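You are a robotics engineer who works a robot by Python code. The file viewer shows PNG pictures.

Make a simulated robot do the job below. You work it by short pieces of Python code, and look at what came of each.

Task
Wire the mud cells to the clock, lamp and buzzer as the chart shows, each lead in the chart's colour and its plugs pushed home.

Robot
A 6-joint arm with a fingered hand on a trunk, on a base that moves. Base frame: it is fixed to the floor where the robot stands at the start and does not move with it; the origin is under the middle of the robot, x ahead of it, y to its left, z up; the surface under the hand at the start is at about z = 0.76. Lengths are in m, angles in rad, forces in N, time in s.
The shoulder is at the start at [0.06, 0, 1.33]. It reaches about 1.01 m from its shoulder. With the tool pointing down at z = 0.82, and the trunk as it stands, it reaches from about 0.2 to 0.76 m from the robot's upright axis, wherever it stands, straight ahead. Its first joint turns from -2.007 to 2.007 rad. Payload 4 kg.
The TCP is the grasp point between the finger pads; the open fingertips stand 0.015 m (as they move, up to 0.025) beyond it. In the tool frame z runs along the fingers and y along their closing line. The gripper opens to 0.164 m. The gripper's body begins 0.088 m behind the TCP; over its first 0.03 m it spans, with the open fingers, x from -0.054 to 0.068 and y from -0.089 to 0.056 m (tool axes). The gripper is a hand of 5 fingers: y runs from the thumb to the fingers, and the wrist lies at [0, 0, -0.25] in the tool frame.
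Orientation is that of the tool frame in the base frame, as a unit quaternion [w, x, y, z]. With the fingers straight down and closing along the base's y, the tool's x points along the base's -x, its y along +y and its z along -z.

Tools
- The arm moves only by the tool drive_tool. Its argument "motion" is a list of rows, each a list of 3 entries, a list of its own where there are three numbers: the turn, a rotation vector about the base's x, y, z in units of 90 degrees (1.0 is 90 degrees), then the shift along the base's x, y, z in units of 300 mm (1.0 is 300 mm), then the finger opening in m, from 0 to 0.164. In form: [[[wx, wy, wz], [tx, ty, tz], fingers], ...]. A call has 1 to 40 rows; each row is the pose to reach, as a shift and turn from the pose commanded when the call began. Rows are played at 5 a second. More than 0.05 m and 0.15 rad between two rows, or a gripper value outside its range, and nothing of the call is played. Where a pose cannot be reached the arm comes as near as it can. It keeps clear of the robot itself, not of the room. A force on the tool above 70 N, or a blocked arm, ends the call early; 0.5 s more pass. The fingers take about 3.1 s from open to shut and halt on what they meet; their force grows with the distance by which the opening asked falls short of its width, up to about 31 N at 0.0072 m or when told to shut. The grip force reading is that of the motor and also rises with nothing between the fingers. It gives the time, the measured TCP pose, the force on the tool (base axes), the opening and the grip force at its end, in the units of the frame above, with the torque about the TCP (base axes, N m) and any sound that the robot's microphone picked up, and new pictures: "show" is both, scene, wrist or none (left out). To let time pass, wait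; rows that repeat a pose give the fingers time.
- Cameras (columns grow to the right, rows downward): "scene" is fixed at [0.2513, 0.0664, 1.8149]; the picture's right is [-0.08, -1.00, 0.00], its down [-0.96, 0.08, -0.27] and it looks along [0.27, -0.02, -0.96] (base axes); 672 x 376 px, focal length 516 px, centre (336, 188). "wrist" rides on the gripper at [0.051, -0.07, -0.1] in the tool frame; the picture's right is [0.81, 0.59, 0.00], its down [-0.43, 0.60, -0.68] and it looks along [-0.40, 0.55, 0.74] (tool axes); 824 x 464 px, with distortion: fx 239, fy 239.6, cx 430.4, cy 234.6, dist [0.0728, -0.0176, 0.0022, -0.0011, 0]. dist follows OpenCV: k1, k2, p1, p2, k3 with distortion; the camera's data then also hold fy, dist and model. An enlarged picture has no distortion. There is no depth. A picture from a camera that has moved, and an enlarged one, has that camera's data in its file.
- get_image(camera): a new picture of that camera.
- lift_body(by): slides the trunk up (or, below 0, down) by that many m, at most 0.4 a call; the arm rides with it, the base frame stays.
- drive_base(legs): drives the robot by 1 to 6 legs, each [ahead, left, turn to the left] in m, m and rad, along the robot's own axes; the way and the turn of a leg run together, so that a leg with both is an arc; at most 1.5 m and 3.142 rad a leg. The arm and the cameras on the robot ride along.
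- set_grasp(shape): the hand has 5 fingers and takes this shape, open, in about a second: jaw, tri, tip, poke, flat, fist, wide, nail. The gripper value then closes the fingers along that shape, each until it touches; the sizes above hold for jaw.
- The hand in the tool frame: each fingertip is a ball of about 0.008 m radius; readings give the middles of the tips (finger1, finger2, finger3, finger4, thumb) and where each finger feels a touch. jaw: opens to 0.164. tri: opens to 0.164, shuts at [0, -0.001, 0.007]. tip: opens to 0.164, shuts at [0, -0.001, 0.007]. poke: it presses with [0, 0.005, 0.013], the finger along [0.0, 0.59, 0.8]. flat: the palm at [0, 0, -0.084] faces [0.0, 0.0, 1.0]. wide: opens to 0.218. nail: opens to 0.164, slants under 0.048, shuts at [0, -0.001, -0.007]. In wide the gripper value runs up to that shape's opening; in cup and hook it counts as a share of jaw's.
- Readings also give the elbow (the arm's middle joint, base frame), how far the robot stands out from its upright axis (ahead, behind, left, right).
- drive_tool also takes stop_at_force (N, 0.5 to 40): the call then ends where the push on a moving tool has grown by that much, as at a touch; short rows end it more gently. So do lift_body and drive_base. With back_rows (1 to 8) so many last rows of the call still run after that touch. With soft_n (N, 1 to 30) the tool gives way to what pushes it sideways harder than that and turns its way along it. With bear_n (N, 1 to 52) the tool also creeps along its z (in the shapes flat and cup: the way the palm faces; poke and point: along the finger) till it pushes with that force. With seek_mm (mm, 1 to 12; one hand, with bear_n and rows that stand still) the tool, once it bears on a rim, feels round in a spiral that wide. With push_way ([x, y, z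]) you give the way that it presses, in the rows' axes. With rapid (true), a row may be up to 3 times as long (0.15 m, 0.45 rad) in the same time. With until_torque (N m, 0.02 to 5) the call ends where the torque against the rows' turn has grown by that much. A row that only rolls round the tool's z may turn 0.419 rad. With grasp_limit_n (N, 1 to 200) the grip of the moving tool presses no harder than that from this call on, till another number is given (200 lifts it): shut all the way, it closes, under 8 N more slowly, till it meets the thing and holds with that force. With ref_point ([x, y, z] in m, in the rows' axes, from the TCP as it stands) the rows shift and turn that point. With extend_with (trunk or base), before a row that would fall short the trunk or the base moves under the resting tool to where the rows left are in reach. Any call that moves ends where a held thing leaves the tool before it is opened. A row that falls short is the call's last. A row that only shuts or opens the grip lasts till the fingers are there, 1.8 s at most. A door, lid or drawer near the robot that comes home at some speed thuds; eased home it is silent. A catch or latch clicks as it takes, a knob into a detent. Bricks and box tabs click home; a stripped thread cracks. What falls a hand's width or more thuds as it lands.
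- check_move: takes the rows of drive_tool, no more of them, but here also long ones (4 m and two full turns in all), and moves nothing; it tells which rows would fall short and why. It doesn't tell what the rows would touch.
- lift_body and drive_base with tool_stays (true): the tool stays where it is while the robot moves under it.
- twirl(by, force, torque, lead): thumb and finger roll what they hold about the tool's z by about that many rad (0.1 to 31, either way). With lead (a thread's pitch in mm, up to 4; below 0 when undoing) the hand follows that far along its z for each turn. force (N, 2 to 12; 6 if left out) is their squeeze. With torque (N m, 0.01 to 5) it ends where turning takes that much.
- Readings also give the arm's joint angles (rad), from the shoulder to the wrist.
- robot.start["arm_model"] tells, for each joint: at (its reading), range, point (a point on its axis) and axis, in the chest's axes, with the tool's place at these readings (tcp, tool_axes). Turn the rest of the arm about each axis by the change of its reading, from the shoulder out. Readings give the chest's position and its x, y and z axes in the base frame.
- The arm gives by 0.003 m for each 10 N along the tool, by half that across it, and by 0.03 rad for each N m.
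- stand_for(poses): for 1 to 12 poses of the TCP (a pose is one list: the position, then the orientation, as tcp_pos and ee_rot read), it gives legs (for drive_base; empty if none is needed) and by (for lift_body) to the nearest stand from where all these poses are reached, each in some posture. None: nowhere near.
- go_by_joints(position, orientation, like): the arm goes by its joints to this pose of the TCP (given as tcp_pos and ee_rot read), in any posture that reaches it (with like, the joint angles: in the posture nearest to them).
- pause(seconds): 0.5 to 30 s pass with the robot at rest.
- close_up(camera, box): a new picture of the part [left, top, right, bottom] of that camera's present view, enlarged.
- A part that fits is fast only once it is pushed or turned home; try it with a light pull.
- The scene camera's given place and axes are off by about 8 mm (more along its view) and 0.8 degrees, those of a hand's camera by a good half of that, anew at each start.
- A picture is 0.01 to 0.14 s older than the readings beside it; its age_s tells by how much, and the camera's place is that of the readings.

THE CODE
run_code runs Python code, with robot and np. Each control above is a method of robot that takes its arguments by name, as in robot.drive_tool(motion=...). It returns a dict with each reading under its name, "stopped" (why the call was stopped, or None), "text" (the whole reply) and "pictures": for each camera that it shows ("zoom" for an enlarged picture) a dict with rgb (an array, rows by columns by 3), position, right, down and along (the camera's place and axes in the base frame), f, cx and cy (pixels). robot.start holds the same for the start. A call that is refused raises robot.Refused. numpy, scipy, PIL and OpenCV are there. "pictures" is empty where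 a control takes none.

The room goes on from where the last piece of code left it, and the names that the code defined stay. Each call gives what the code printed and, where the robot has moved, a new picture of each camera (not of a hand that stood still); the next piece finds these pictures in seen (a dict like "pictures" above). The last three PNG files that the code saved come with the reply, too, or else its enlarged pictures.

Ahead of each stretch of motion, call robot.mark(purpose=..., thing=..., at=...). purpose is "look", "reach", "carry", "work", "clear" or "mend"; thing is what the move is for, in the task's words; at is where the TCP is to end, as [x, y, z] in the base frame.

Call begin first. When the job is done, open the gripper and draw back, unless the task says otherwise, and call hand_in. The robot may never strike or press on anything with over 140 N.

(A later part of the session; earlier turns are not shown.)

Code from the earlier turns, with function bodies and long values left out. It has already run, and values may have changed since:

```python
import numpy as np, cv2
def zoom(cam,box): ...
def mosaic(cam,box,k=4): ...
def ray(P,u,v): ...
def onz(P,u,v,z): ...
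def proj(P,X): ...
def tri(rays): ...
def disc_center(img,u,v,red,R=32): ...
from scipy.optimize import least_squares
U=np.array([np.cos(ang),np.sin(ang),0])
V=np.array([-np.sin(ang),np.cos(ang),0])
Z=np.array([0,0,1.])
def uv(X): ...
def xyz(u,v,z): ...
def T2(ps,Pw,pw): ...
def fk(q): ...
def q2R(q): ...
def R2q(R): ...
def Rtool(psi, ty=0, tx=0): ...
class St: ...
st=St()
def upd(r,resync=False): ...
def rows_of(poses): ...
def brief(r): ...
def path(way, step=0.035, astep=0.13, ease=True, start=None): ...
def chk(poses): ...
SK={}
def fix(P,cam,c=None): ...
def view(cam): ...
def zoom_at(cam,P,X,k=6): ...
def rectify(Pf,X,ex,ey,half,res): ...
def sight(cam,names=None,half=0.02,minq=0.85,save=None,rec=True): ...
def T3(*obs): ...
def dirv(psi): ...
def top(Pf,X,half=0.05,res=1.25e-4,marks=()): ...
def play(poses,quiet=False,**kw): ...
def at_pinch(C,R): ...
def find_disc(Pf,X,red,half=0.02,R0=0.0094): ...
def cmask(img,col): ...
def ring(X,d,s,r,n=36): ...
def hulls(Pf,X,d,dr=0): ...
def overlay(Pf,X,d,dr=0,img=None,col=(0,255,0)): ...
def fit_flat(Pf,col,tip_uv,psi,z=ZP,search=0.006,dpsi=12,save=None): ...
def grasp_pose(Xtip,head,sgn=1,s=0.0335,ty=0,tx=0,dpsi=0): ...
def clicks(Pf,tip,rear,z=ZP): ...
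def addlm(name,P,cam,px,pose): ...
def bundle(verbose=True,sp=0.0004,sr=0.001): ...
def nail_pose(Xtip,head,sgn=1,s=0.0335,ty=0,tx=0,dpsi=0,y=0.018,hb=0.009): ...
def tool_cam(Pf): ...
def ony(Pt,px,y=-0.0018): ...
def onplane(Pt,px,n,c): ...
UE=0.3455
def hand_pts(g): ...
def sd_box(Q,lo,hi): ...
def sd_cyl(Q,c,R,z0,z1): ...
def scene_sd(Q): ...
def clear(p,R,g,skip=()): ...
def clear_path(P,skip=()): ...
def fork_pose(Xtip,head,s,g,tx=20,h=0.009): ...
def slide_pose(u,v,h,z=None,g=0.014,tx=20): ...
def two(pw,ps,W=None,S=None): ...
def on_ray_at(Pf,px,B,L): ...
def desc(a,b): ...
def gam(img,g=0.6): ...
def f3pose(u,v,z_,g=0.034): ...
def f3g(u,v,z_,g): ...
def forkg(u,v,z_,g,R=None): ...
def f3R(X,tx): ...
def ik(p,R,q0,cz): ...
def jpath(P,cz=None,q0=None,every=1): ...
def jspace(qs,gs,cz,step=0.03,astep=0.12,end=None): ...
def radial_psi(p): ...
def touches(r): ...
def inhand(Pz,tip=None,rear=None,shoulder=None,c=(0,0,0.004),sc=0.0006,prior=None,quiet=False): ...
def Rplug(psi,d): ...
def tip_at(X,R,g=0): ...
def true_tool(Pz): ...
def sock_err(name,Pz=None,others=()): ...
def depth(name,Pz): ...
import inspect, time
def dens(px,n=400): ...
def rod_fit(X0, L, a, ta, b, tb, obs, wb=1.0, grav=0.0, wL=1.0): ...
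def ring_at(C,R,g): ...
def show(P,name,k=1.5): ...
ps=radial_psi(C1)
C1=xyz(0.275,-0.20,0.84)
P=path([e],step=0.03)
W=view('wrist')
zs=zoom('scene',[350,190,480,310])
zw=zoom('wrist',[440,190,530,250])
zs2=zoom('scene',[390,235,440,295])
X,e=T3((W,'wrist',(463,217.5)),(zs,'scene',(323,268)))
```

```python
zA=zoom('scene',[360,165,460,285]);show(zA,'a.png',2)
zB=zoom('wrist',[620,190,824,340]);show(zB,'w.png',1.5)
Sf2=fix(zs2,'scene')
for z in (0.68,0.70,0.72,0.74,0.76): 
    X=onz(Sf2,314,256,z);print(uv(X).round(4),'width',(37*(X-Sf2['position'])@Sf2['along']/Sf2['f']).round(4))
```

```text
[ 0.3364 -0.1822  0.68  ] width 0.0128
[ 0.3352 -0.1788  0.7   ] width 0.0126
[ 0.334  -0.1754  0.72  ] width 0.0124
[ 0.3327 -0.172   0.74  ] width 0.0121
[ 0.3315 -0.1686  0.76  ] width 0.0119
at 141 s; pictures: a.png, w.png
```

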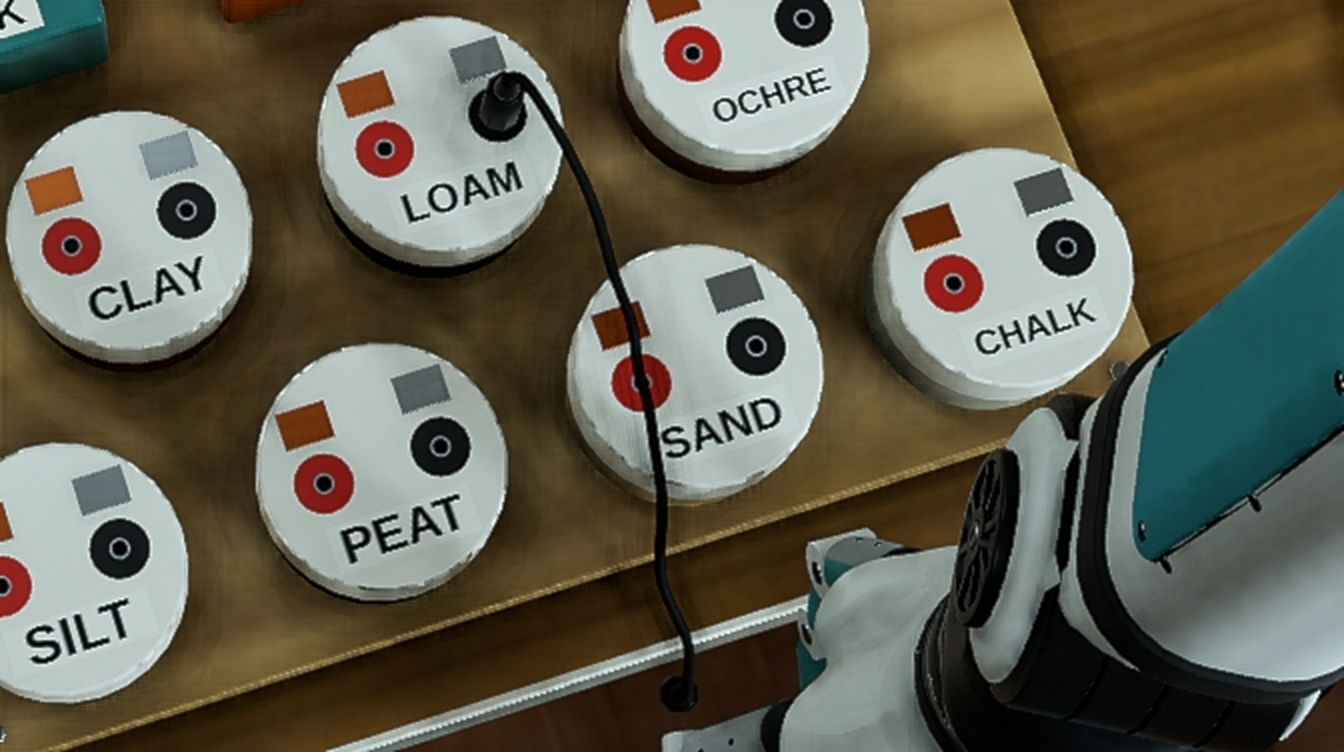

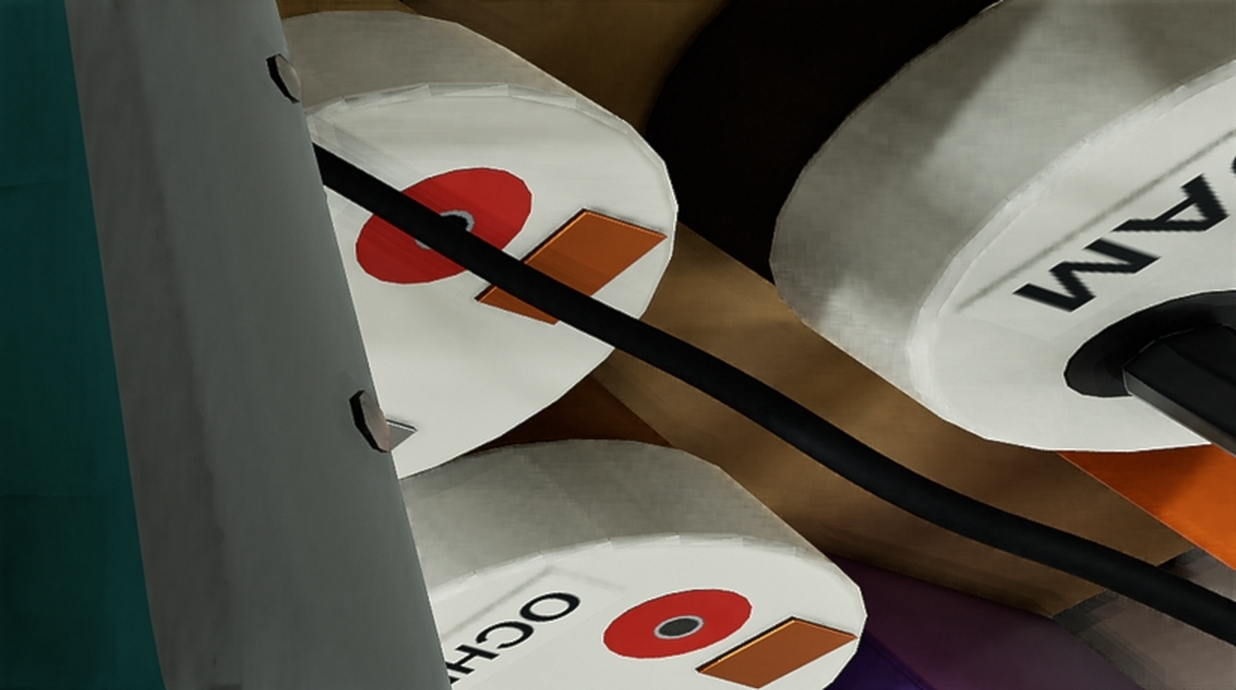

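```python
CAMT=tool_cam(W)['position']
def visible(pose,Xs):
    p,R,g=pose;H,lab=hand_pts(g);k=[i for i,l in enumerate(lab) if l[0]=='f'];H=H[k];out=[]
    for X in np.atleast_2d(Xs):
        x=R.T@(X-p);d=x-CAMT;L=np.linalg.norm(d);d/=L;t=np.clip((H[:,:3]-CAMT)@d,0,L);m=np.linalg.norm(CAMT+t[:,None]*d-H[:,:3],axis=1)-H[:,3]-0.001
        mb=np.linalg.norm(np.cross(np.array([0,0,-0.125])-CAMT,d))-0.052
        out.append(min(m.min(),mb))
    return np.round(out,4)
Cg=xyz(0.336,-0.181,0.685)
for ps in (70,80,90):
  for lean in (33,38,43):
    x=ring_at(Cg-0.011*U,Rtool(ps,0,-lean),0.035);q2,er,pts=ik(x[0],x[1],np.array([0.2,1.5,0,2.0,0,-1.1,0]),1.33);print(ps,lean,q2.round(2),round(er,4),clear(*x))
Xs=[Cg+dz*Z for dz in (0.04,0.021,0.011,0,-0.016,-0.034)]
for du,dz,g in ((0.04,0.02,0.06),(0.04,0.0,0.06),(0.05,0.04,0.06),(0.03,0.01,0.06),(0.04,0.02,0.07)):
    x=ring_at(Cg-du*U+dz*Z,Rtool(85,0,-38),g);print(du,dz,g,visible(x,Xs),clear(*x))
```

```text
70 33 [ 0.49  1.64  0.    2.03 -0.23 -1.08 -0.21] 0.0 (-0.0117, 'table', 'f2.2')
70 38 [ 0.53  1.69  0.    2.01 -0.27 -1.19 -0.23] 0.0 (-0.0074, 'table', 'f2.1')
70 43 [ 0.58  1.75  0.    1.98 -0.32 -1.3  -0.26] 0.0 (-0.0041, 'table', 'f2.1')
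80 33 [ 0.61  1.62  0.    2.02 -0.41 -1.01 -0.35] 0.0001 (-0.0075, 'table', 'f2.1')
80 38 [ 0.67  1.67  0.    1.99 -0.47 -1.1  -0.38] 0.0001 (-0.0038, 'table', 'f2.1')
80 43 [ 0.74  1.72  0.    1.96 -0.55 -1.18 -0.41] 0.0 (-0.0001, 'table', 'f2.1')
90 33 [ 0.69  1.6   0.    1.99 -0.58 -0.91 -0.45] 0.0 (-0.0031, 'table', 'f2.1')
90 38 [ 0.77  1.65  0.    1.97 -0.66 -0.99 -0.47] 0.0 (0.0004, 'table', 'f2.1')
90 43 [ 0.84  1.7   0.    1.93 -0.76 -1.06 -0.49] 0.0001 (0.004, 'table', 'f2.1')
0.04 0.02 0.06 [0.0048 0.0084 0.0137 0.0103 0.0085 0.0117] (0.0148, 'table', 'f2.0')
0.04 0.0 0.06 [0.0059 0.0049 0.0045 0.009  0.0115 0.0084] (0.0195, 'table', 'f2.1')
0.05 0.04 0.06 [0.0056 0.0097 0.007  0.0063 0.009  0.0139] (0.0238, 'table', 'f2.0')
0.03 0.01 0.06 [0.0086 0.0081 0.0122 0.0146 0.011  0.0121] (0.0074, 'table', 'f2.0')
0.04 0.02 0.07 [0.0079 0.0132 0.0154 0.0149 0.0127 0.0146] (0.0109, 'table', 'f2.0')
at 141 s; pictures: none, as the robot has not moved
```

```python
def qnow(): return np.array(st.last['joint angles'])
def cz_(): return st.last['chest position'][2]
x=ring_at(Cg-0.045*U+0.02*Z,Rtool(90,0,-40),0.06)
q2,er,_=ik(x[0],x[1],np.array([0.77,1.6,0,2.0,-0.66,-1.0,-0.47]),1.33)
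xm=ring_at(xyz(0.275,-0.195,0.78),Rtool(62,0,-14),0.065);qm,er2,_=ik(xm[0],xm[1],np.array([0.5,1.3,0,2.2,-0.3,-0.5,-0.1]),1.33);print(qm.round(2),q2.round(2))
P=jspace([qnow(),qm,q2],[0.07,0.065,0.06],1.33,end=x);clear_path(P);jpath(P,every=2)
cord=dens([xyz(0.383,-0.168,0.824),xyz(0.343,-0.167,0.765),xyz(0.335,-0.178,0.70),xyz(0.337,-0.186,0.65)],40)
def cord_clear(P,cord):
    o=[]
    for p,R,g in P:
        H,lab=hand_pts(g);Q=p+H[:,:3]@R.T;d=np.linalg.norm(Q[:,None]-cord[None],axis=2).min(1)-H[:,3];o.append(round(float(d.min()),3))
    return o
print(cord_clear(P,cord));chk(P)
```

```text
[ 0.53  1.22  0.    2.33 -0.11 -0.64 -0.17] [ 0.96  1.63  0.    2.04 -0.79 -1.   -0.59]
min clearance (0.0201, 'table', 'f2.0', 8) of 11 rows
0 [ 0.47  0.99  2.27 -0.17 -0.03  0.13] dq 0.10 e 0.0001 margin 0.30 elbow [ 0.3  -0.22  1.49] wrist [ 0.29 -0.21  1.09]
2 [ 0.49  1.1   2.32 -0.11 -0.39 -0.02] dq 0.18 e 0.0001 margin 0.25 elbow [ 0.31 -0.23  1.46] wrist [ 0.26 -0.19  1.06]
4 [ 0.54  1.28  2.31 -0.12 -0.71 -0.22] dq 0.15 e 0.0000 margin 0.25 elbow [ 0.31 -0.26  1.4 ] wrist [ 0.21 -0.16  1.01]
6 [ 0.68  1.42  2.23 -0.33 -0.87 -0.37] dq 0.12 e 0.0000 margin 0.34 elbow [ 0.28 -0.29  1.35] wrist [ 0.18 -0.17  0.97]
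8 [ 0.84  1.54  2.12 -0.59 -0.95 -0.5 ] dq 0.13 e 0.0000 margin 0.44 elbow [ 0.23 -0.32  1.3 ] wrist [ 0.15 -0.18  0.93]
10 [ 0.96  1.63  2.04 -0.79 -1.   -0.59] dq 0.07 e 0.0000 margin 0.41 elbow [ 0.19 -0.34  1.27] wrist [ 0.13 -0.18  0.9 ]
max dq 0.18 max e 0.0001 min margin 0.24
[0.05, 0.041, 0.036, 0.031, 0.03, 0.025, 0.019, 0.014, 0.011, 0.013, 0.016]
every row is in reach
fingertips at the last pose, as now bent (base frame): [[0.306, -0.076, 0.696], [0.344, -0.081, 0.726], [0.355, -0.13, 0.725], [0.323, -0.152, 0.697], [0.293, -0.118, 0.677]]
at 141 s; pictures: scene, wrist
```

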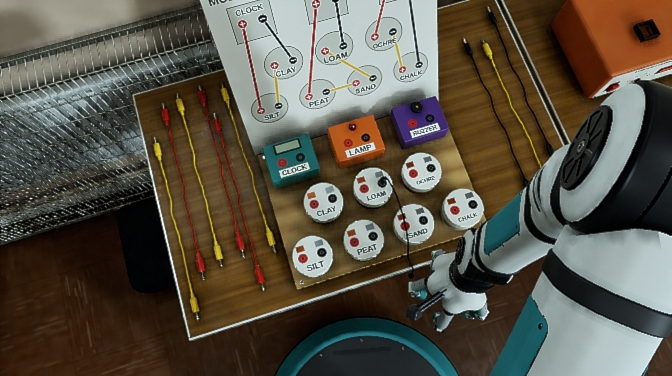

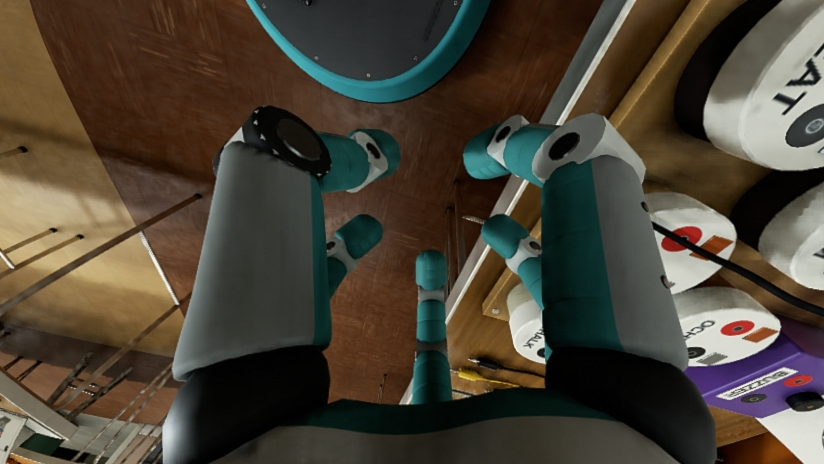

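```python
robot.mark(purpose='reach',thing='black lead, loose plug for LAMP-',at=[float(a) for a in x[0]])
r=play(P)
zw=zoom('wrist',[350,140,560,340]);show(zw,'w.png',1.5);zs2=zoom('scene',[390,235,440,295]);show(zs2,'a.png',2)
```

```text
t 143.8 uvz [ 0.2862 -0.18    0.709 ] err mm [-1.1  0.7 -0.6] deg [-0.42  0.01 -0.4 ] F [0.1, -0.4, 0.6] T [0.01, 0.01, -0.02] gap 0.0605 grip 0.2 stopped None
  q [0.958, 1.632, 0.0, 2.042, -0.775, -1.009, -0.595] chest [0.0001, 0.0003, 1.3304]
   fingertips: [[0.0361, -0.0116, 0.0067], [0.0219, 0.0314, 0.0071], [-0.0223, 0.0313, 0.0057], [-0.036, -0.0117, 0.0071], [0.0004, -0.0389, 0.006]]
   joints allow a turn about the tool's z of: [3.491, -2.269]
at 144 s; pictures: scene, wrist, w.png, a.png
```

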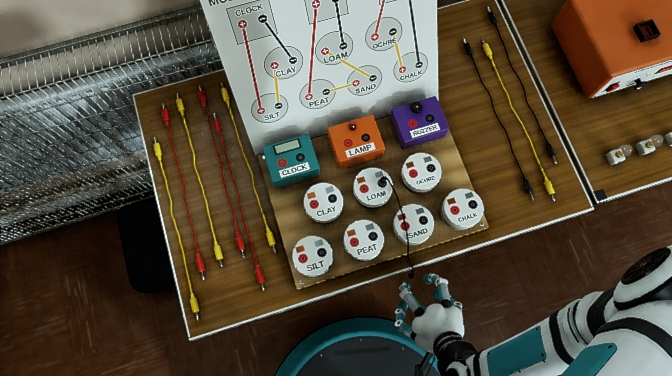

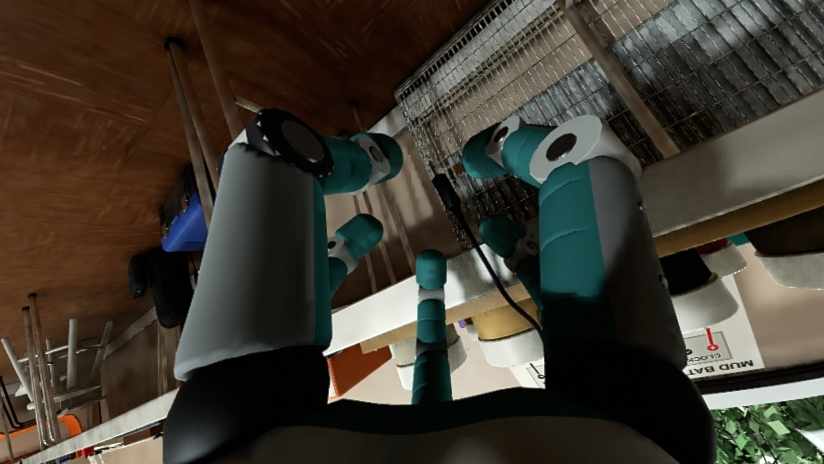

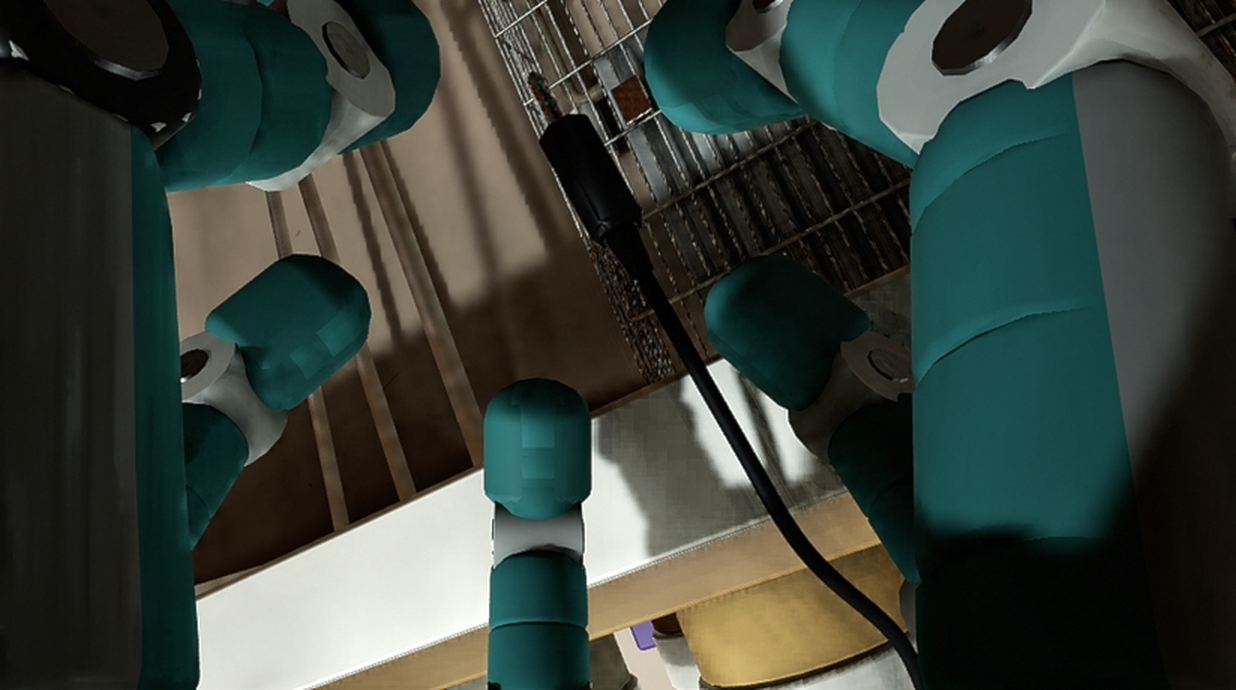

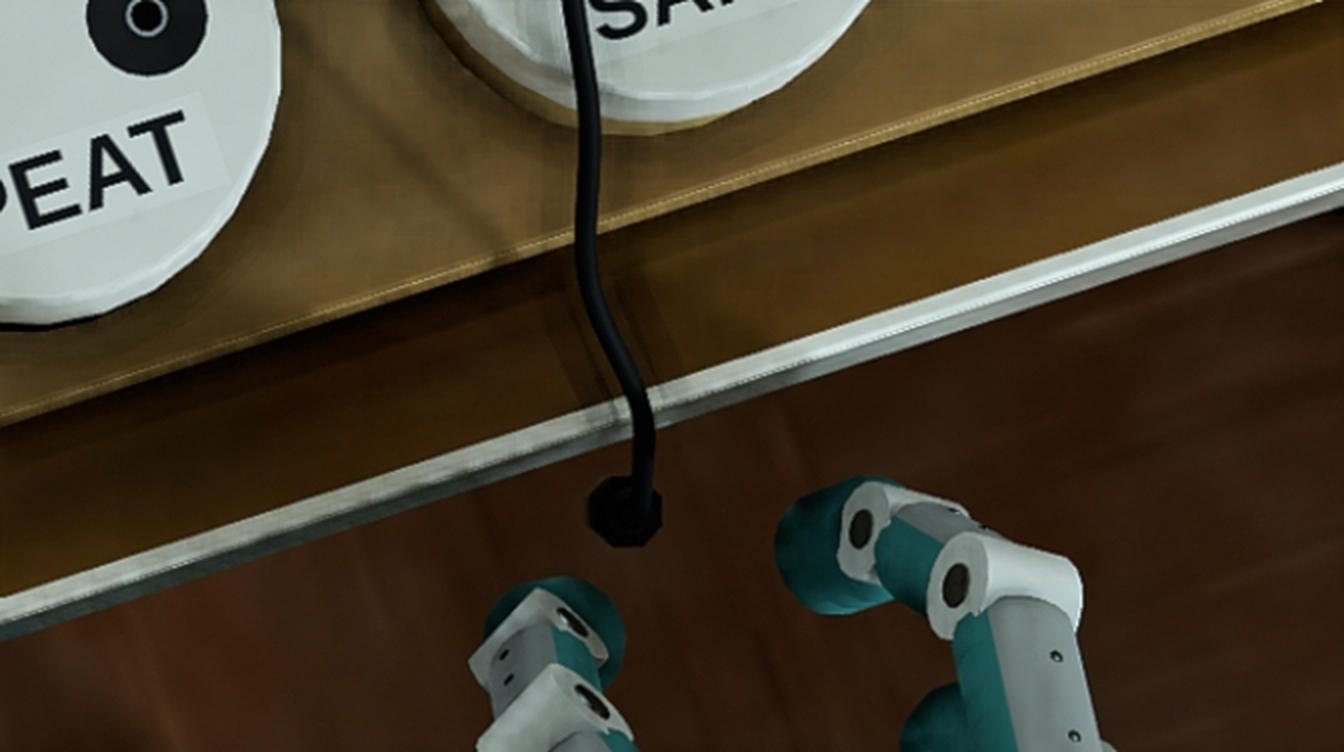

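```python
k=1/1.5
sh,e=T3((zw,'wrist',(615*k,218*k)),(zs2,'scene',(314,256)));print('shoulder',uv(sh),e)
re_,e=T3((zw,'wrist',(643*k,275*k)),(zs2,'scene',(317,256)));print('relief',uv(re_),e)
fr,e=T3((zw,'wrist',(563*k,132*k)),(zs2,'scene',(310,255)));print('front',uv(fr),e)
tp,e=T3((zw,'wrist',(533*k,72*k)),(zs2,'scene',(307,254)));print('tip',uv(tp),e)
print(desc(tp,re_),np.linalg.norm(sh-fr),np.linalg.norm(tp-fr))
Wf=fix(zw,'wrist')
for px in [(400,508),(400,650),(700,365),(700,525)]:
    d_=ray(Wf,px[0]*k,px[1]*k);t_=(UE-Wf['position']@U)/(d_@U);print(px,uv(Wf['position']+t_*d_))
```

```text
shoulder [ 0.336  -0.1802  0.6892] [0.0005 0.0005]
relief [ 0.3347 -0.1791  0.7031] [0.0002 0.0002]
front [ 0.3381 -0.1833  0.6654] [0.0003 0.0003]
tip [ 0.3399 -0.1849  0.6482] [0.0006 0.0006]
tip [ 0.3399 -0.1849  0.6482] rear [ 0.3347 -0.1791  0.7031] len 0.0554 droop 81.9 head -48.3 0.02407861275455567 0.01732511787472446
(400, 508) [ 0.3455 -0.2638  0.7243]
(400, 650) [ 0.3455 -0.2784  0.7563]
(700, 365) [ 0.3455 -0.1787  0.7234]
(700, 525) [ 0.3455 -0.1929  0.7537]
at 144 s; pictures: none, as the robot has not moved
```

```python
src=inspect.getsource(scene_sd).replace("[UE,-0.575,0.73]","[UE,-0.575,0.724]").replace("[UE,-1.5,0.73]","[UE,-1.5,0.724]");exec(src)
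def plug_pts(tip,dn):
    s=np.r_[np.linspace(0.002,0.016,5),np.linspace(0.021,0.040,8),0.046,0.05,0.055,0.06,0.065,0.07];rad=np.r_[[0.002]*5,[0.0068]*8,0.004,0.0035,0.003,0.002,0.002,0.002]
    return tip-s[:,None]*dn,rad
def plug_clear(P,tip,dn):
    X,rad=plug_pts(tip,dn);o=[]
    for p,R,g in P:
        H,lab=hand_pts(g);Q=p+H[:,:3]@R.T;d=(np.linalg.norm(Q[:,None]-X[None],axis=2)-rad[None]).min(1)-H[:,3]+0.0007;o.append(round(float(d.min()),4))
    return o
dn=(tp-re_)/np.linalg.norm(tp-re_);Cg=tp-0.0345*dn;print(uv(Cg))
for lean in (38,41):
    Rg=Rtool(90,5,-lean)
    P=path([ring_at(Cg-0.025*U+0.004*Z,Rg,0.05),ring_at(Cg-0.010*U,Rg,0.042)],step=0.008)+[ring_at(Cg-0.008*U,Rg,0.034),ring_at(Cg-0.007*U,Rg,0.026),ring_at(Cg-0.007*U,Rg,0.018)]
    print(lean,[clear(*x)[0] for x in P]);print(plug_clear(P,tp,dn))
```

```text
[ 0.3367 -0.1813  0.6824]
38 [0.0196, 0.0167, 0.0134, 0.0091, 0.0042, -0.001, -0.004, -0.0039, -0.0024, -0.0005]
[0.0148, 0.0123, 0.0106, 0.0079, 0.0067, 0.0057, 0.006, 0.0032, -0.0001, -0.0038]
41 [0.0197, 0.017, 0.0141, 0.0104, 0.0056, 0.0004, -0.002, -0.002, -0.0008, 0.0016]
[0.0149, 0.0125, 0.0108, 0.0082, 0.0067, 0.006, 0.0061, 0.0032, -0.0002, -0.0039]
at 144 s; pictures: none, as the robot has not moved
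```

```python
Cg=tp-0.033*dn;Rg=Rtool(90,1,-42)
P=path([ring_at(Cg-0.026*U+0.004*Z,Rg,0.05),ring_at(Cg-0.012*U,Rg,0.04)],step=0.01)+[ring_at(Cg-0.010*U,Rg,0.032),ring_at(Cg-0.008*U,Rg,0.024),ring_at(Cg-0.008*U,Rg,0.016),ring_at(Cg-0.009*U,Rg,0.008),ring_at(Cg-0.009*U,Rg,0.0)]
print([clear(*x)[0] for x in P]);print(plug_clear(P,tp,dn))
robot.mark(purpose='reach',thing='black lead, loose plug for LAMP-',at=[float(a) for a in P[-1][0]])
r=play(P,grasp_limit_n=15)
zw=zoom('wrist',[380,150,490,260]);show(zw,'w.png',1.5);zs2=zoom('scene',[390,235,440,295]);show(zs2,'a.png',2)
```

```text
[0.0197, 0.0173, 0.0143, 0.0099, 0.0046, 0.0014, 0.0017, 0.0019, 0.0039, 0.0071, 0.0092]
[0.0147, 0.0119, 0.0093, 0.0061, 0.0042, 0.0035, 0.0005, -0.0023, -0.0058, -0.0085, -0.0097]
t 156.0 uvz [ 0.3238 -0.1813  0.6861] err mm [-0.   0.1  0.8] deg [ 0.03  0.34 -0.35] F [-0.6, 0.1, -0.1] T [0.0, 0.02, 0.01] gap 0.03 grip 14.8 stopped None
  q [0.805, 1.693, 0.0, 1.934, -0.703, -1.056, -0.496] chest [0.0003, 0.0005, 1.3304]
   fingertips: [[0.0085, -0.0041, 0.0002], [0.0108, 0.0075, 0.0024], [-0.0128, 0.0094, 0.0028], [-0.0091, -0.0039, 0.0003], [-0.0001, -0.0145, 0.0009]]
   touch: [[0.0054, -0.0021, 0.001], [0.0067, 0.0057, 0.0013], [-0.0069, 0.0071, 0.0004], [-0.0053, -0.0034, 0.0038], -]
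   joints allow a turn about the tool's z of: [3.491, -2.443]
at 157 s; pictures: scene, wrist, w.png, a.png
```

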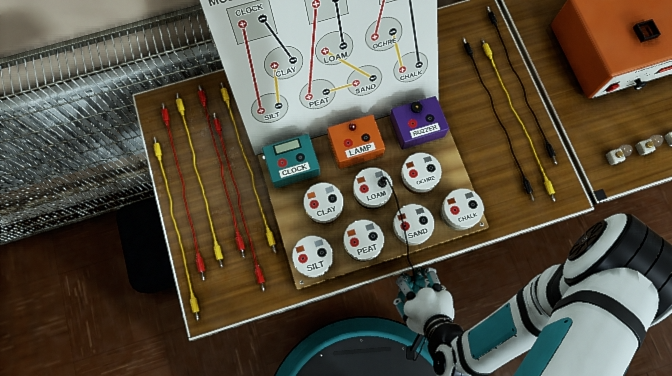

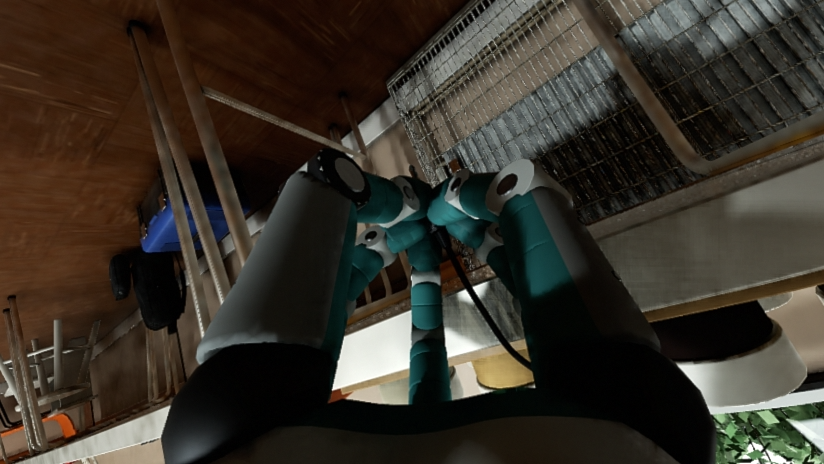

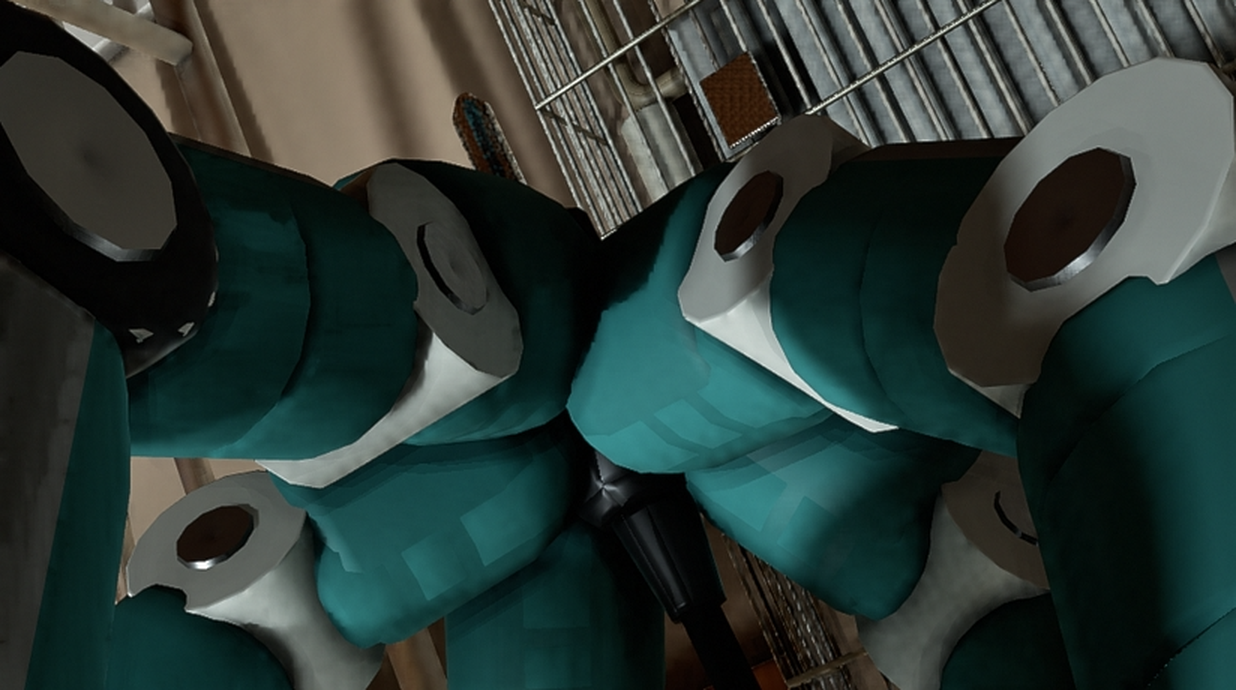

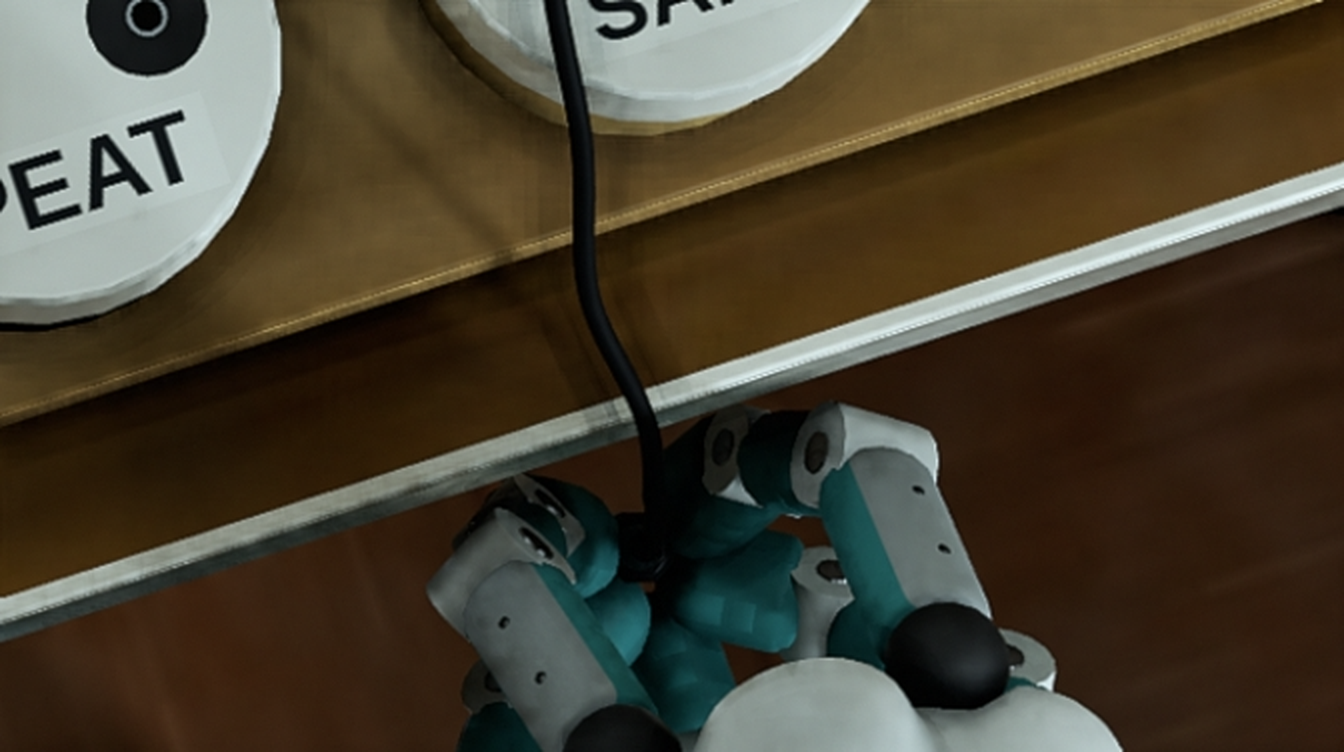

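```python
zw0=zw
T,d,Pt=inhand(zw0,tip=(467*k,95*k),rear=(698*k,608*k),c=(0,0.003,0.002),sc=0.002)
r=robot.pause(seconds=2);upd(r);brief(r)
zw=zoom('wrist',[380,150,490,260]);show(zw,'w.png',1.5)
```

```text
tip(tool) [-0.0006 -0.0198  0.0346] dir [-0.0459 -0.576   0.8161] tilt deg 35.3 L 0.0399 ctr [0.0013 0.0002] sd [0.0137 0.0386 0.0016 0.0006 0.0019] cost 1.2
t 160.8 uvz [ 0.3238 -0.1813  0.6861] err mm [-0.   0.1  0.8] deg [ 0.03  0.34 -0.35] F [-0.1, 0.5, -0.8] T [-0.01, 0.0, -0.02] gap 0.03 grip 15.1 stopped None
  q [0.805, 1.693, 0.0, 1.934, -0.703, -1.056, -0.496] chest [0.0003, 0.0005, 1.3304]
   mean force: [0.16, 0.03, -0.04]
   fingertips: [[0.0085, -0.0041, 0.0002], [0.0108, 0.0075, 0.0024], [-0.0128, 0.0094, 0.0028], [-0.0091, -0.0039, 0.0003], [-0.0001, -0.0145, 0.0009]]
   touch: [[0.0065, -0.0019, 0.0008], [0.0075, 0.0061, 0.0009], [-0.0068, 0.0076, 0.0009], [-0.0056, -0.0024, 0.0033], -]
at 161 s; pictures: scene, wrist, w.png
```

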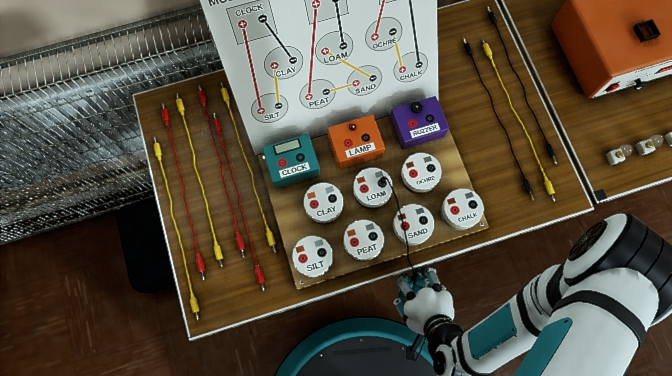

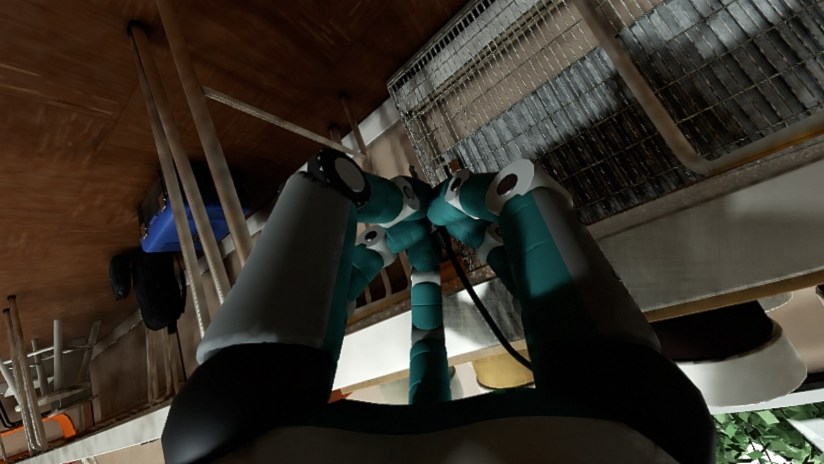

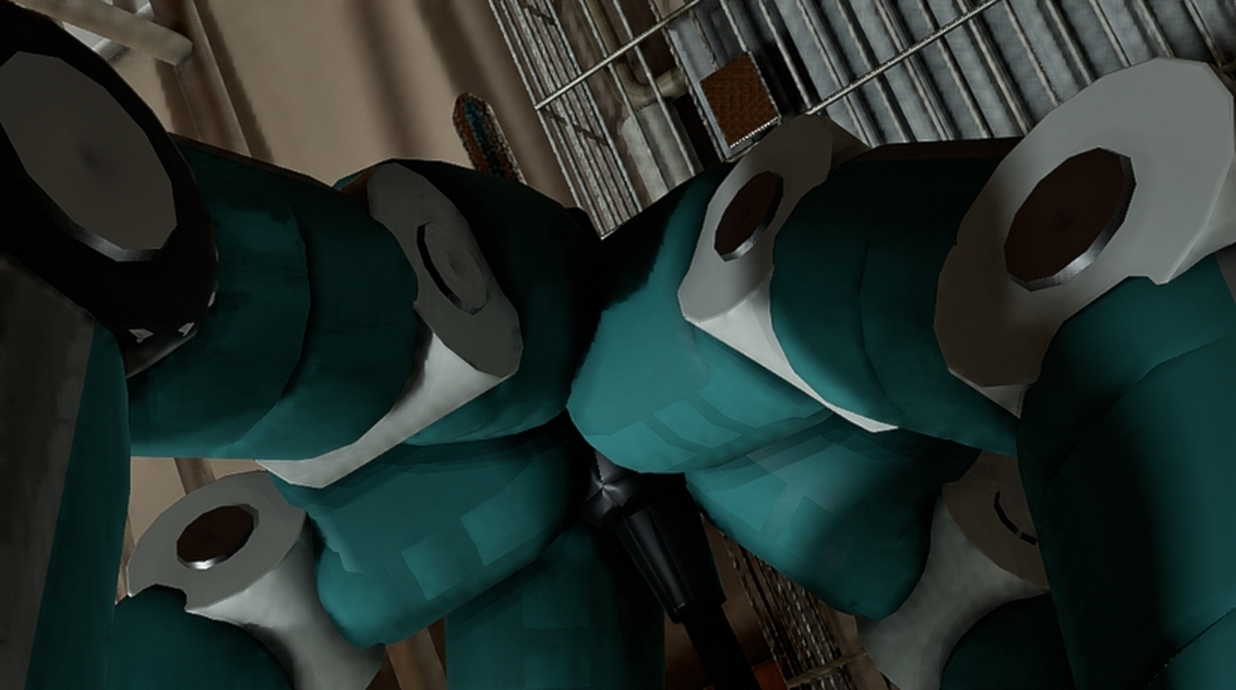

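```python
zs3=zoom('scene',[400,265,424,283]);im=np.clip((zs3['rgb']/255.)**0.5*255,0,255).astype('uint8');show(im,'a.png',2)
im=np.clip((zw['rgb']/255.)**0.55*255,0,255).astype('uint8');show(im,'w.png',1.5)
print(zs3['f'],zw['f'])
```

```text
8257.5 1007.6
at 163 s; pictures: a.png, w.png
```

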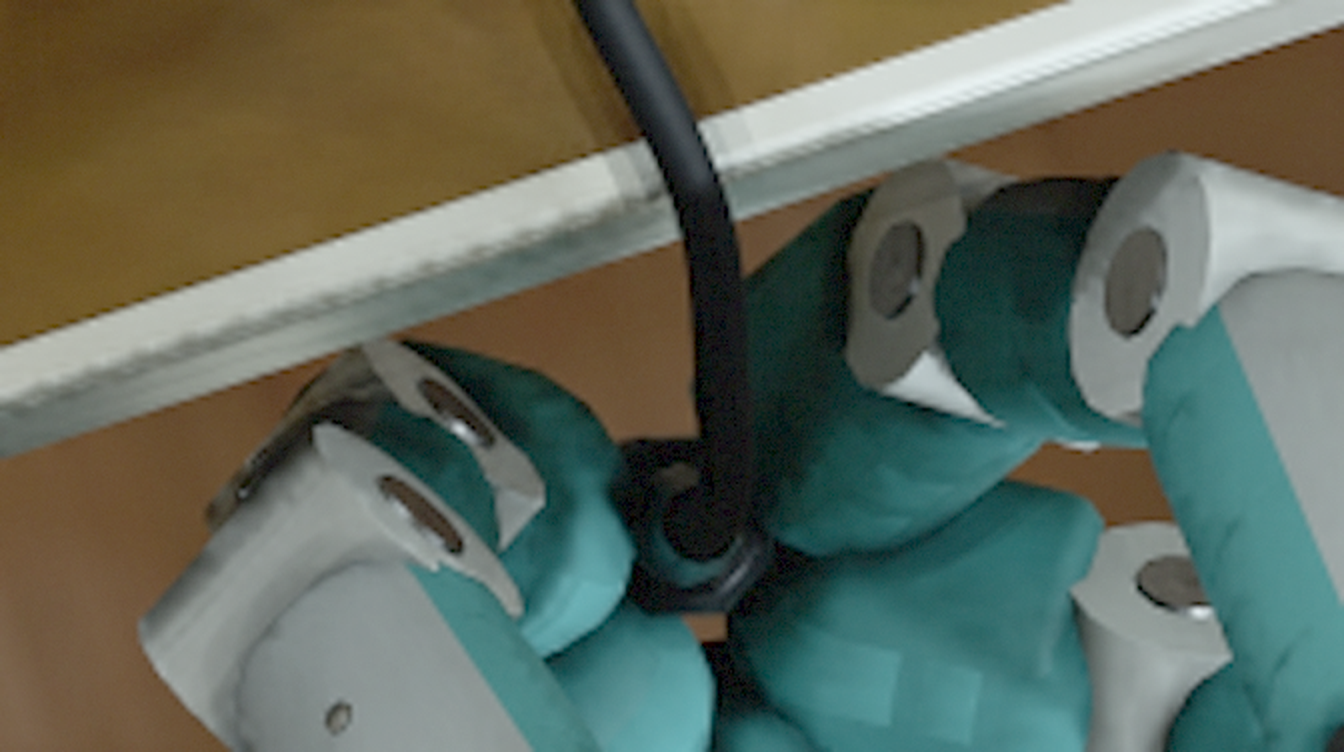

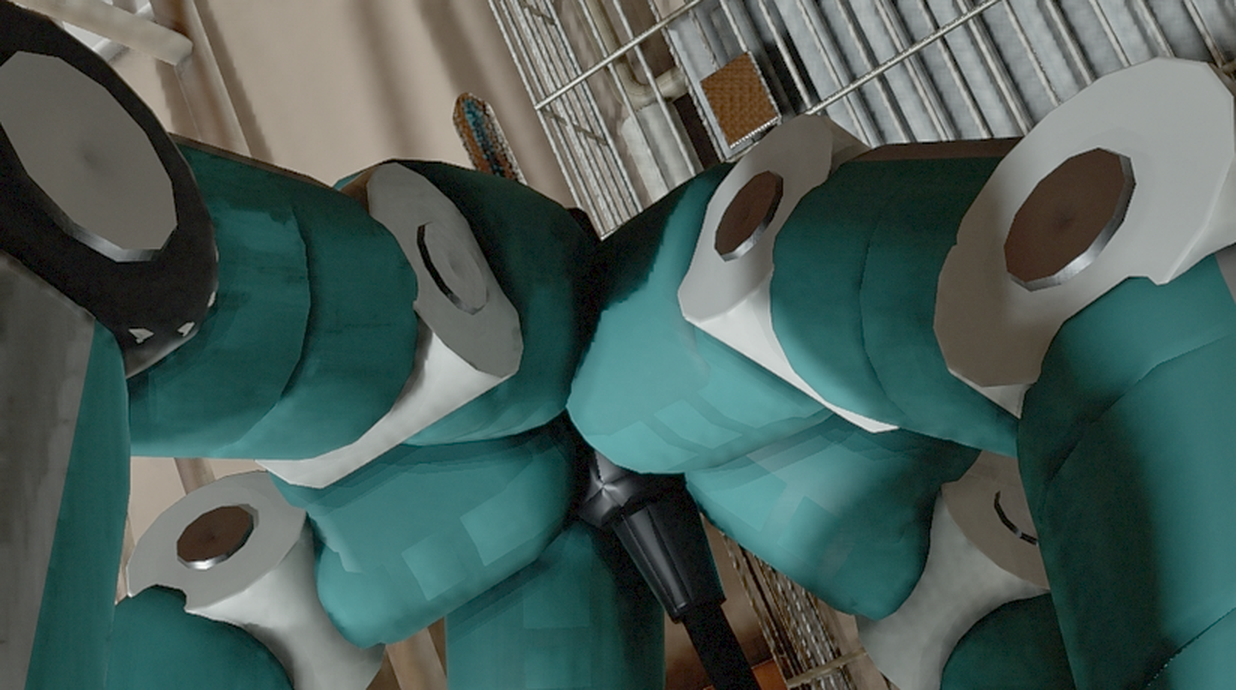

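```python
def inhand2(obs,x0=None,c=None,sc=0.002,quiet=False):
    # obs: list of (picture in tool frame, s, px, sigma_mm)
    def mod(x):
        d=np.array([x[3],x[4],1.]);d/=np.linalg.norm(d);return x[:3],d
    def res(x):
        T,d=mod(x);o=[x[3]/1,x[4]/1]
        for P,s,px,sg in obs:
            X=T-s*d;o+=list((proj(P,X)-px)/P['f']*np.linalg.norm(X-P['position'])/(sg*1e-3))
        if c is not None: o+=list(np.cross(np.array(c)-T,d)/sc)
        return o
    s=least_squares(res,x0 if x0 is not None else [0,-0.01,0.036,0,-0.3],x_scale=[.001]*3+[.03]*2);T,d=mod(s.x);C=np.linalg.inv(s.jac.T@s.jac)
    if not quiet: print('T',T.round(4),'d',d.round(3),'tilt %.1f'%np.degrees(np.arccos(d[2])),'sd',np.sqrt(np.diag(C)).round(4),'cost %.1f'%s.cost)
    return T,d
def in_tool(Pf,pt,Rt):
    Q=dict(Pf);Q.update(position=Rt.T@(Pf['position']-pt),right=Rt.T@Pf['right'],down=Rt.T@Pf['down'],along=Rt.T@Pf['along']);return Q
pt,Rt=true_tool(zw);Sw=in_tool(fix(zs3,'scene'),pt,Rt);Pt=tool_cam(zw)
T,d=inhand2([(Pt,0,(467*k,95*k),0.2),(Pt,0.055,(697*k,604*k),0.3),(Sw,0.040,(345,262),0.8),(Sw,0.02,(343,261),1.0),(Sw,0.055,(352,260),0.8)],c=(0.0002,0.003,0.002),sc=0.0015)
for ps in (0,20,150,165,180,195,210):
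    x=tip_at(SK['LAMP-']-0.019*Z,Rplug(ps,d),0.008);q2,er,pts=ik(x[0],x[1],np.array([0.,1.2,0,1.3,0.5 if ps<90 else -0.5,0.6,0]),1.33)
    print(ps,q2.round(2),round(er,4),clear(*x),clear(*x,skip=('LAMP',)))
```

```text
T [-0.0014 -0.0191  0.0367] d [-0.033 -0.608  0.793] tilt 37.5 sd [0.0003 0.0003 0.0005 0.0091 0.0205] cost 7.3
0 [-0.24  1.28  0.    1.43 -1.1   0.75  2.54] 0.0 (-0.0041, 'LAMPtop', 'f1.0') (-0.0041, 'LAMPtop', 'f1.0')
20 [-0.22  1.21  0.    1.63 -1.57  0.59  2.7 ] 0.0 (-0.0018, 'LAMPtop', 'f1.0') (-0.0018, 'LAMPtop', 'f1.0')
150 [ 0.31  1.31  0.    1.36  0.99  0.81 -2.41] 0.0002 (0.0, 'LAMP', 'f5.0') (0.0096, 'LAMPtop', 'f3.0')
165 [ 0.3   1.39  0.    1.17  0.77  0.98 -2.4 ] 0.0001 (0.0, 'LAMP', 'f5.0') (0.0085, 'LAMPtop', 'f3.0')
180 [ 0.27  1.48  0.    0.95  0.6   1.17 -2.44] 0.0 (0.0, 'LAMP', 'f5.0') (0.008, 'LAMPtop', 'f3.0')
195 [ 0.23  1.61  0.    0.68  0.46  1.37 -2.51] 0.0 (0.0, 'LAMP', 'f5.0') (0.0083, 'LAMPtop', 'f3.0')
210 [ 0.19  1.86  0.    0.19  0.34  1.66 -2.58] 0.0057 (0.0, 'LAMP', 'f5.0') (0.0051, 'LAMPtop', 'f4.0')
at 163 s; pictures: none, as the robot has not moved
```

```python
def tip_path(P): return np.array([uv(p+R@T) for p,R,g in P]).round(3)
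Ri=Rplug(160,d);hov=tip_at(SK['LAMP-']+0.028*Z,Ri,0.0)
qc,er,_=ik(hov[0],hov[1],np.array([0.3,1.3,0,1.2,0.8,0.9,-2.4]),1.33)
xa=(st.p+0.09*Z-0.008*U-0.004*V,Rtool(88,0,-34),0);qa,er,_=ik(xa[0],xa[1],qnow(),1.33)
xb=tip_at(SK['LAMP-']+0.085*Z-0.04*U-0.035*V,Rplug(152,d),0);qb,er,_=ik(xb[0],xb[1],qc,1.33)
qm=0.5*(qa+qb);qm[1]-=0.22;qm[3]+=0.12;qm[0]-=0.05;qm[4]=0.1;qm[5]=0.0
print(np.array([qa,qm,qb,qc]).round(2))
P=jspace([qnow(),qa,qm,qb,qc],[0]*5,1.33,step=0.028,astep=0.12,end=hov)
c=clear_path([(p,R,0.01) for p,R,g in P]);jpath(P,every=0)
tpth=tip_path(P)
for a,b,x in zip(tpth,c,P): print(a,b[:3],'D %.3f'%np.linalg.norm(x[0]+x[1]@(T-0.055*d)-SK['LOAM-']-0.037*Z),'plugdir',uv(x[1]@d).round(2))
```

```text
[[ 0.73  1.38  0.    2.24 -0.58 -0.95 -0.46]
 [ 0.52  0.99  0.    2.03  0.1   0.   -1.43]
 [ 0.4   1.04  0.    1.57  0.87  0.89 -2.4 ]
 [ 0.31  1.24  0.    1.33  0.82  0.94 -2.38]]
min clearance (-0.0054, 'CHALK', 'f2.0', 9) of 26 rows
max dq 0.16 max e 0.0001 min margin 0.33
[ 0.333 -0.182  0.659] (0.004, 'table', 'f2.1') D 0.238 plugdir [ 0.06 -0.04 -1.  ]
[ 0.327 -0.177  0.686] (0.0046, 'table', 'f2.0') D 0.225 plugdir [ 0.02 -0.02 -1.  ]
[ 0.32  -0.173  0.713] (0.0101, 'table', 'f2.0') D 0.217 plugdir [-0.02 -0.01 -1.  ]
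[ 0.321 -0.187  0.734] (0.0126, 'table', 'f2.0') D 0.206 plugdir [-0.06 -0.03 -1.  ]
[ 0.33  -0.214  0.742] (0.014, 'table', 'f1.0') D 0.198 plugdir [-0.09 -0.09 -0.99]
[ 0.338 -0.242  0.751] (0.015, 'table', 'f1.0') D 0.193 plugdir [-0.14 -0.15 -0.98]
[ 0.345 -0.27   0.76 ] (0.0163, 'CHALK', 'f3.1') D 0.193 plugdir [-0.19 -0.23 -0.96]
[ 0.35  -0.295  0.771] (0.0015, 'CHALK', 'f3.0') D 0.195 plugdir [-0.24 -0.3  -0.92]
[ 0.355 -0.315  0.781] (-0.005, 'CHALK', 'f3.0') D 0.198 plugdir [-0.29 -0.37 -0.88]
[ 0.359 -0.329  0.792] (-0.0054, 'CHALK', 'f2.0') D 0.200 plugdir [-0.34 -0.41 -0.85]
[ 0.363 -0.335  0.802] (0.0003, 'CHALK', 'f2.0') D 0.198 plugdir [-0.37 -0.44 -0.82]
[ 0.368 -0.331  0.809] (0.0068, 'CHALK', 'f2.0') D 0.191 plugdir [-0.4  -0.45 -0.8 ]
[ 0.371 -0.315  0.811] (0.0097, 'CHALK', 'f2.0') D 0.178 plugdir [-0.42 -0.42 -0.81]
[ 0.378 -0.294  0.814] (0.0131, 'CHALK', 'f5.0') D 0.160 plugdir [-0.43 -0.36 -0.83]
[ 0.392 -0.272  0.82 ] (0.0192, 'CHALK', 'f4.0') D 0.137 plugdir [-0.41 -0.3  -0.86]
[ 0.413 -0.251  0.829] (0.0291, 'CHALK', 'f4.0') D 0.113 plugdir [-0.37 -0.23 -0.9 ]
[ 0.436 -0.234  0.839] (0.0387, 'SAND', 'f5.0') D 0.093 plugdir [-0.32 -0.17 -0.93]
[ 0.461 -0.221  0.851] (0.051, 'SAND', 'f5.0') D 0.079 plugdir [-0.26 -0.12 -0.96]
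[ 0.487 -0.211  0.864] (0.0448, 'plugLOAM-', 'f3.0') D 0.074 plugdir [-0.2  -0.07 -0.98]
[ 0.514 -0.204  0.877] (0.0473, 'plugLOAM-', 'f1.0') D 0.081 plugdir [-0.13 -0.03 -0.99]
[ 0.541 -0.2    0.89 ] (0.0561, 'plugLOAM-', 'f1.0') D 0.096 plugdir [-0.07 -0.01 -1.  ]
[ 0.568 -0.199  0.902] (0.0735, 'plugLOAM-', 'f1.0') D 0.116 plugdir [-0.02  0.   -1.  ]
[ 0.595 -0.197  0.906] (0.0885, 'plugLOAM-', 'f1.0') D 0.131 plugdir [ 0.02 -0.   -1.  ]
[ 0.609 -0.184  0.885] (0.0788, 'plugLOAM-', 'f1.1') D 0.123 plugdir [ 0.02  0.   -1.  ]
[ 0.616 -0.171  0.862] (0.0564, 'LAMPtop', 'f4.0') D 0.114 plugdir [ 0.01  0.   -1.  ]
[ 0.62  -0.165  0.85 ] (0.0424, 'LAMPtop', 'f4.0') D 0.112 plugdir [-0. -0. -1.]
at 163 s; pictures: none, as the robot has not moved
```

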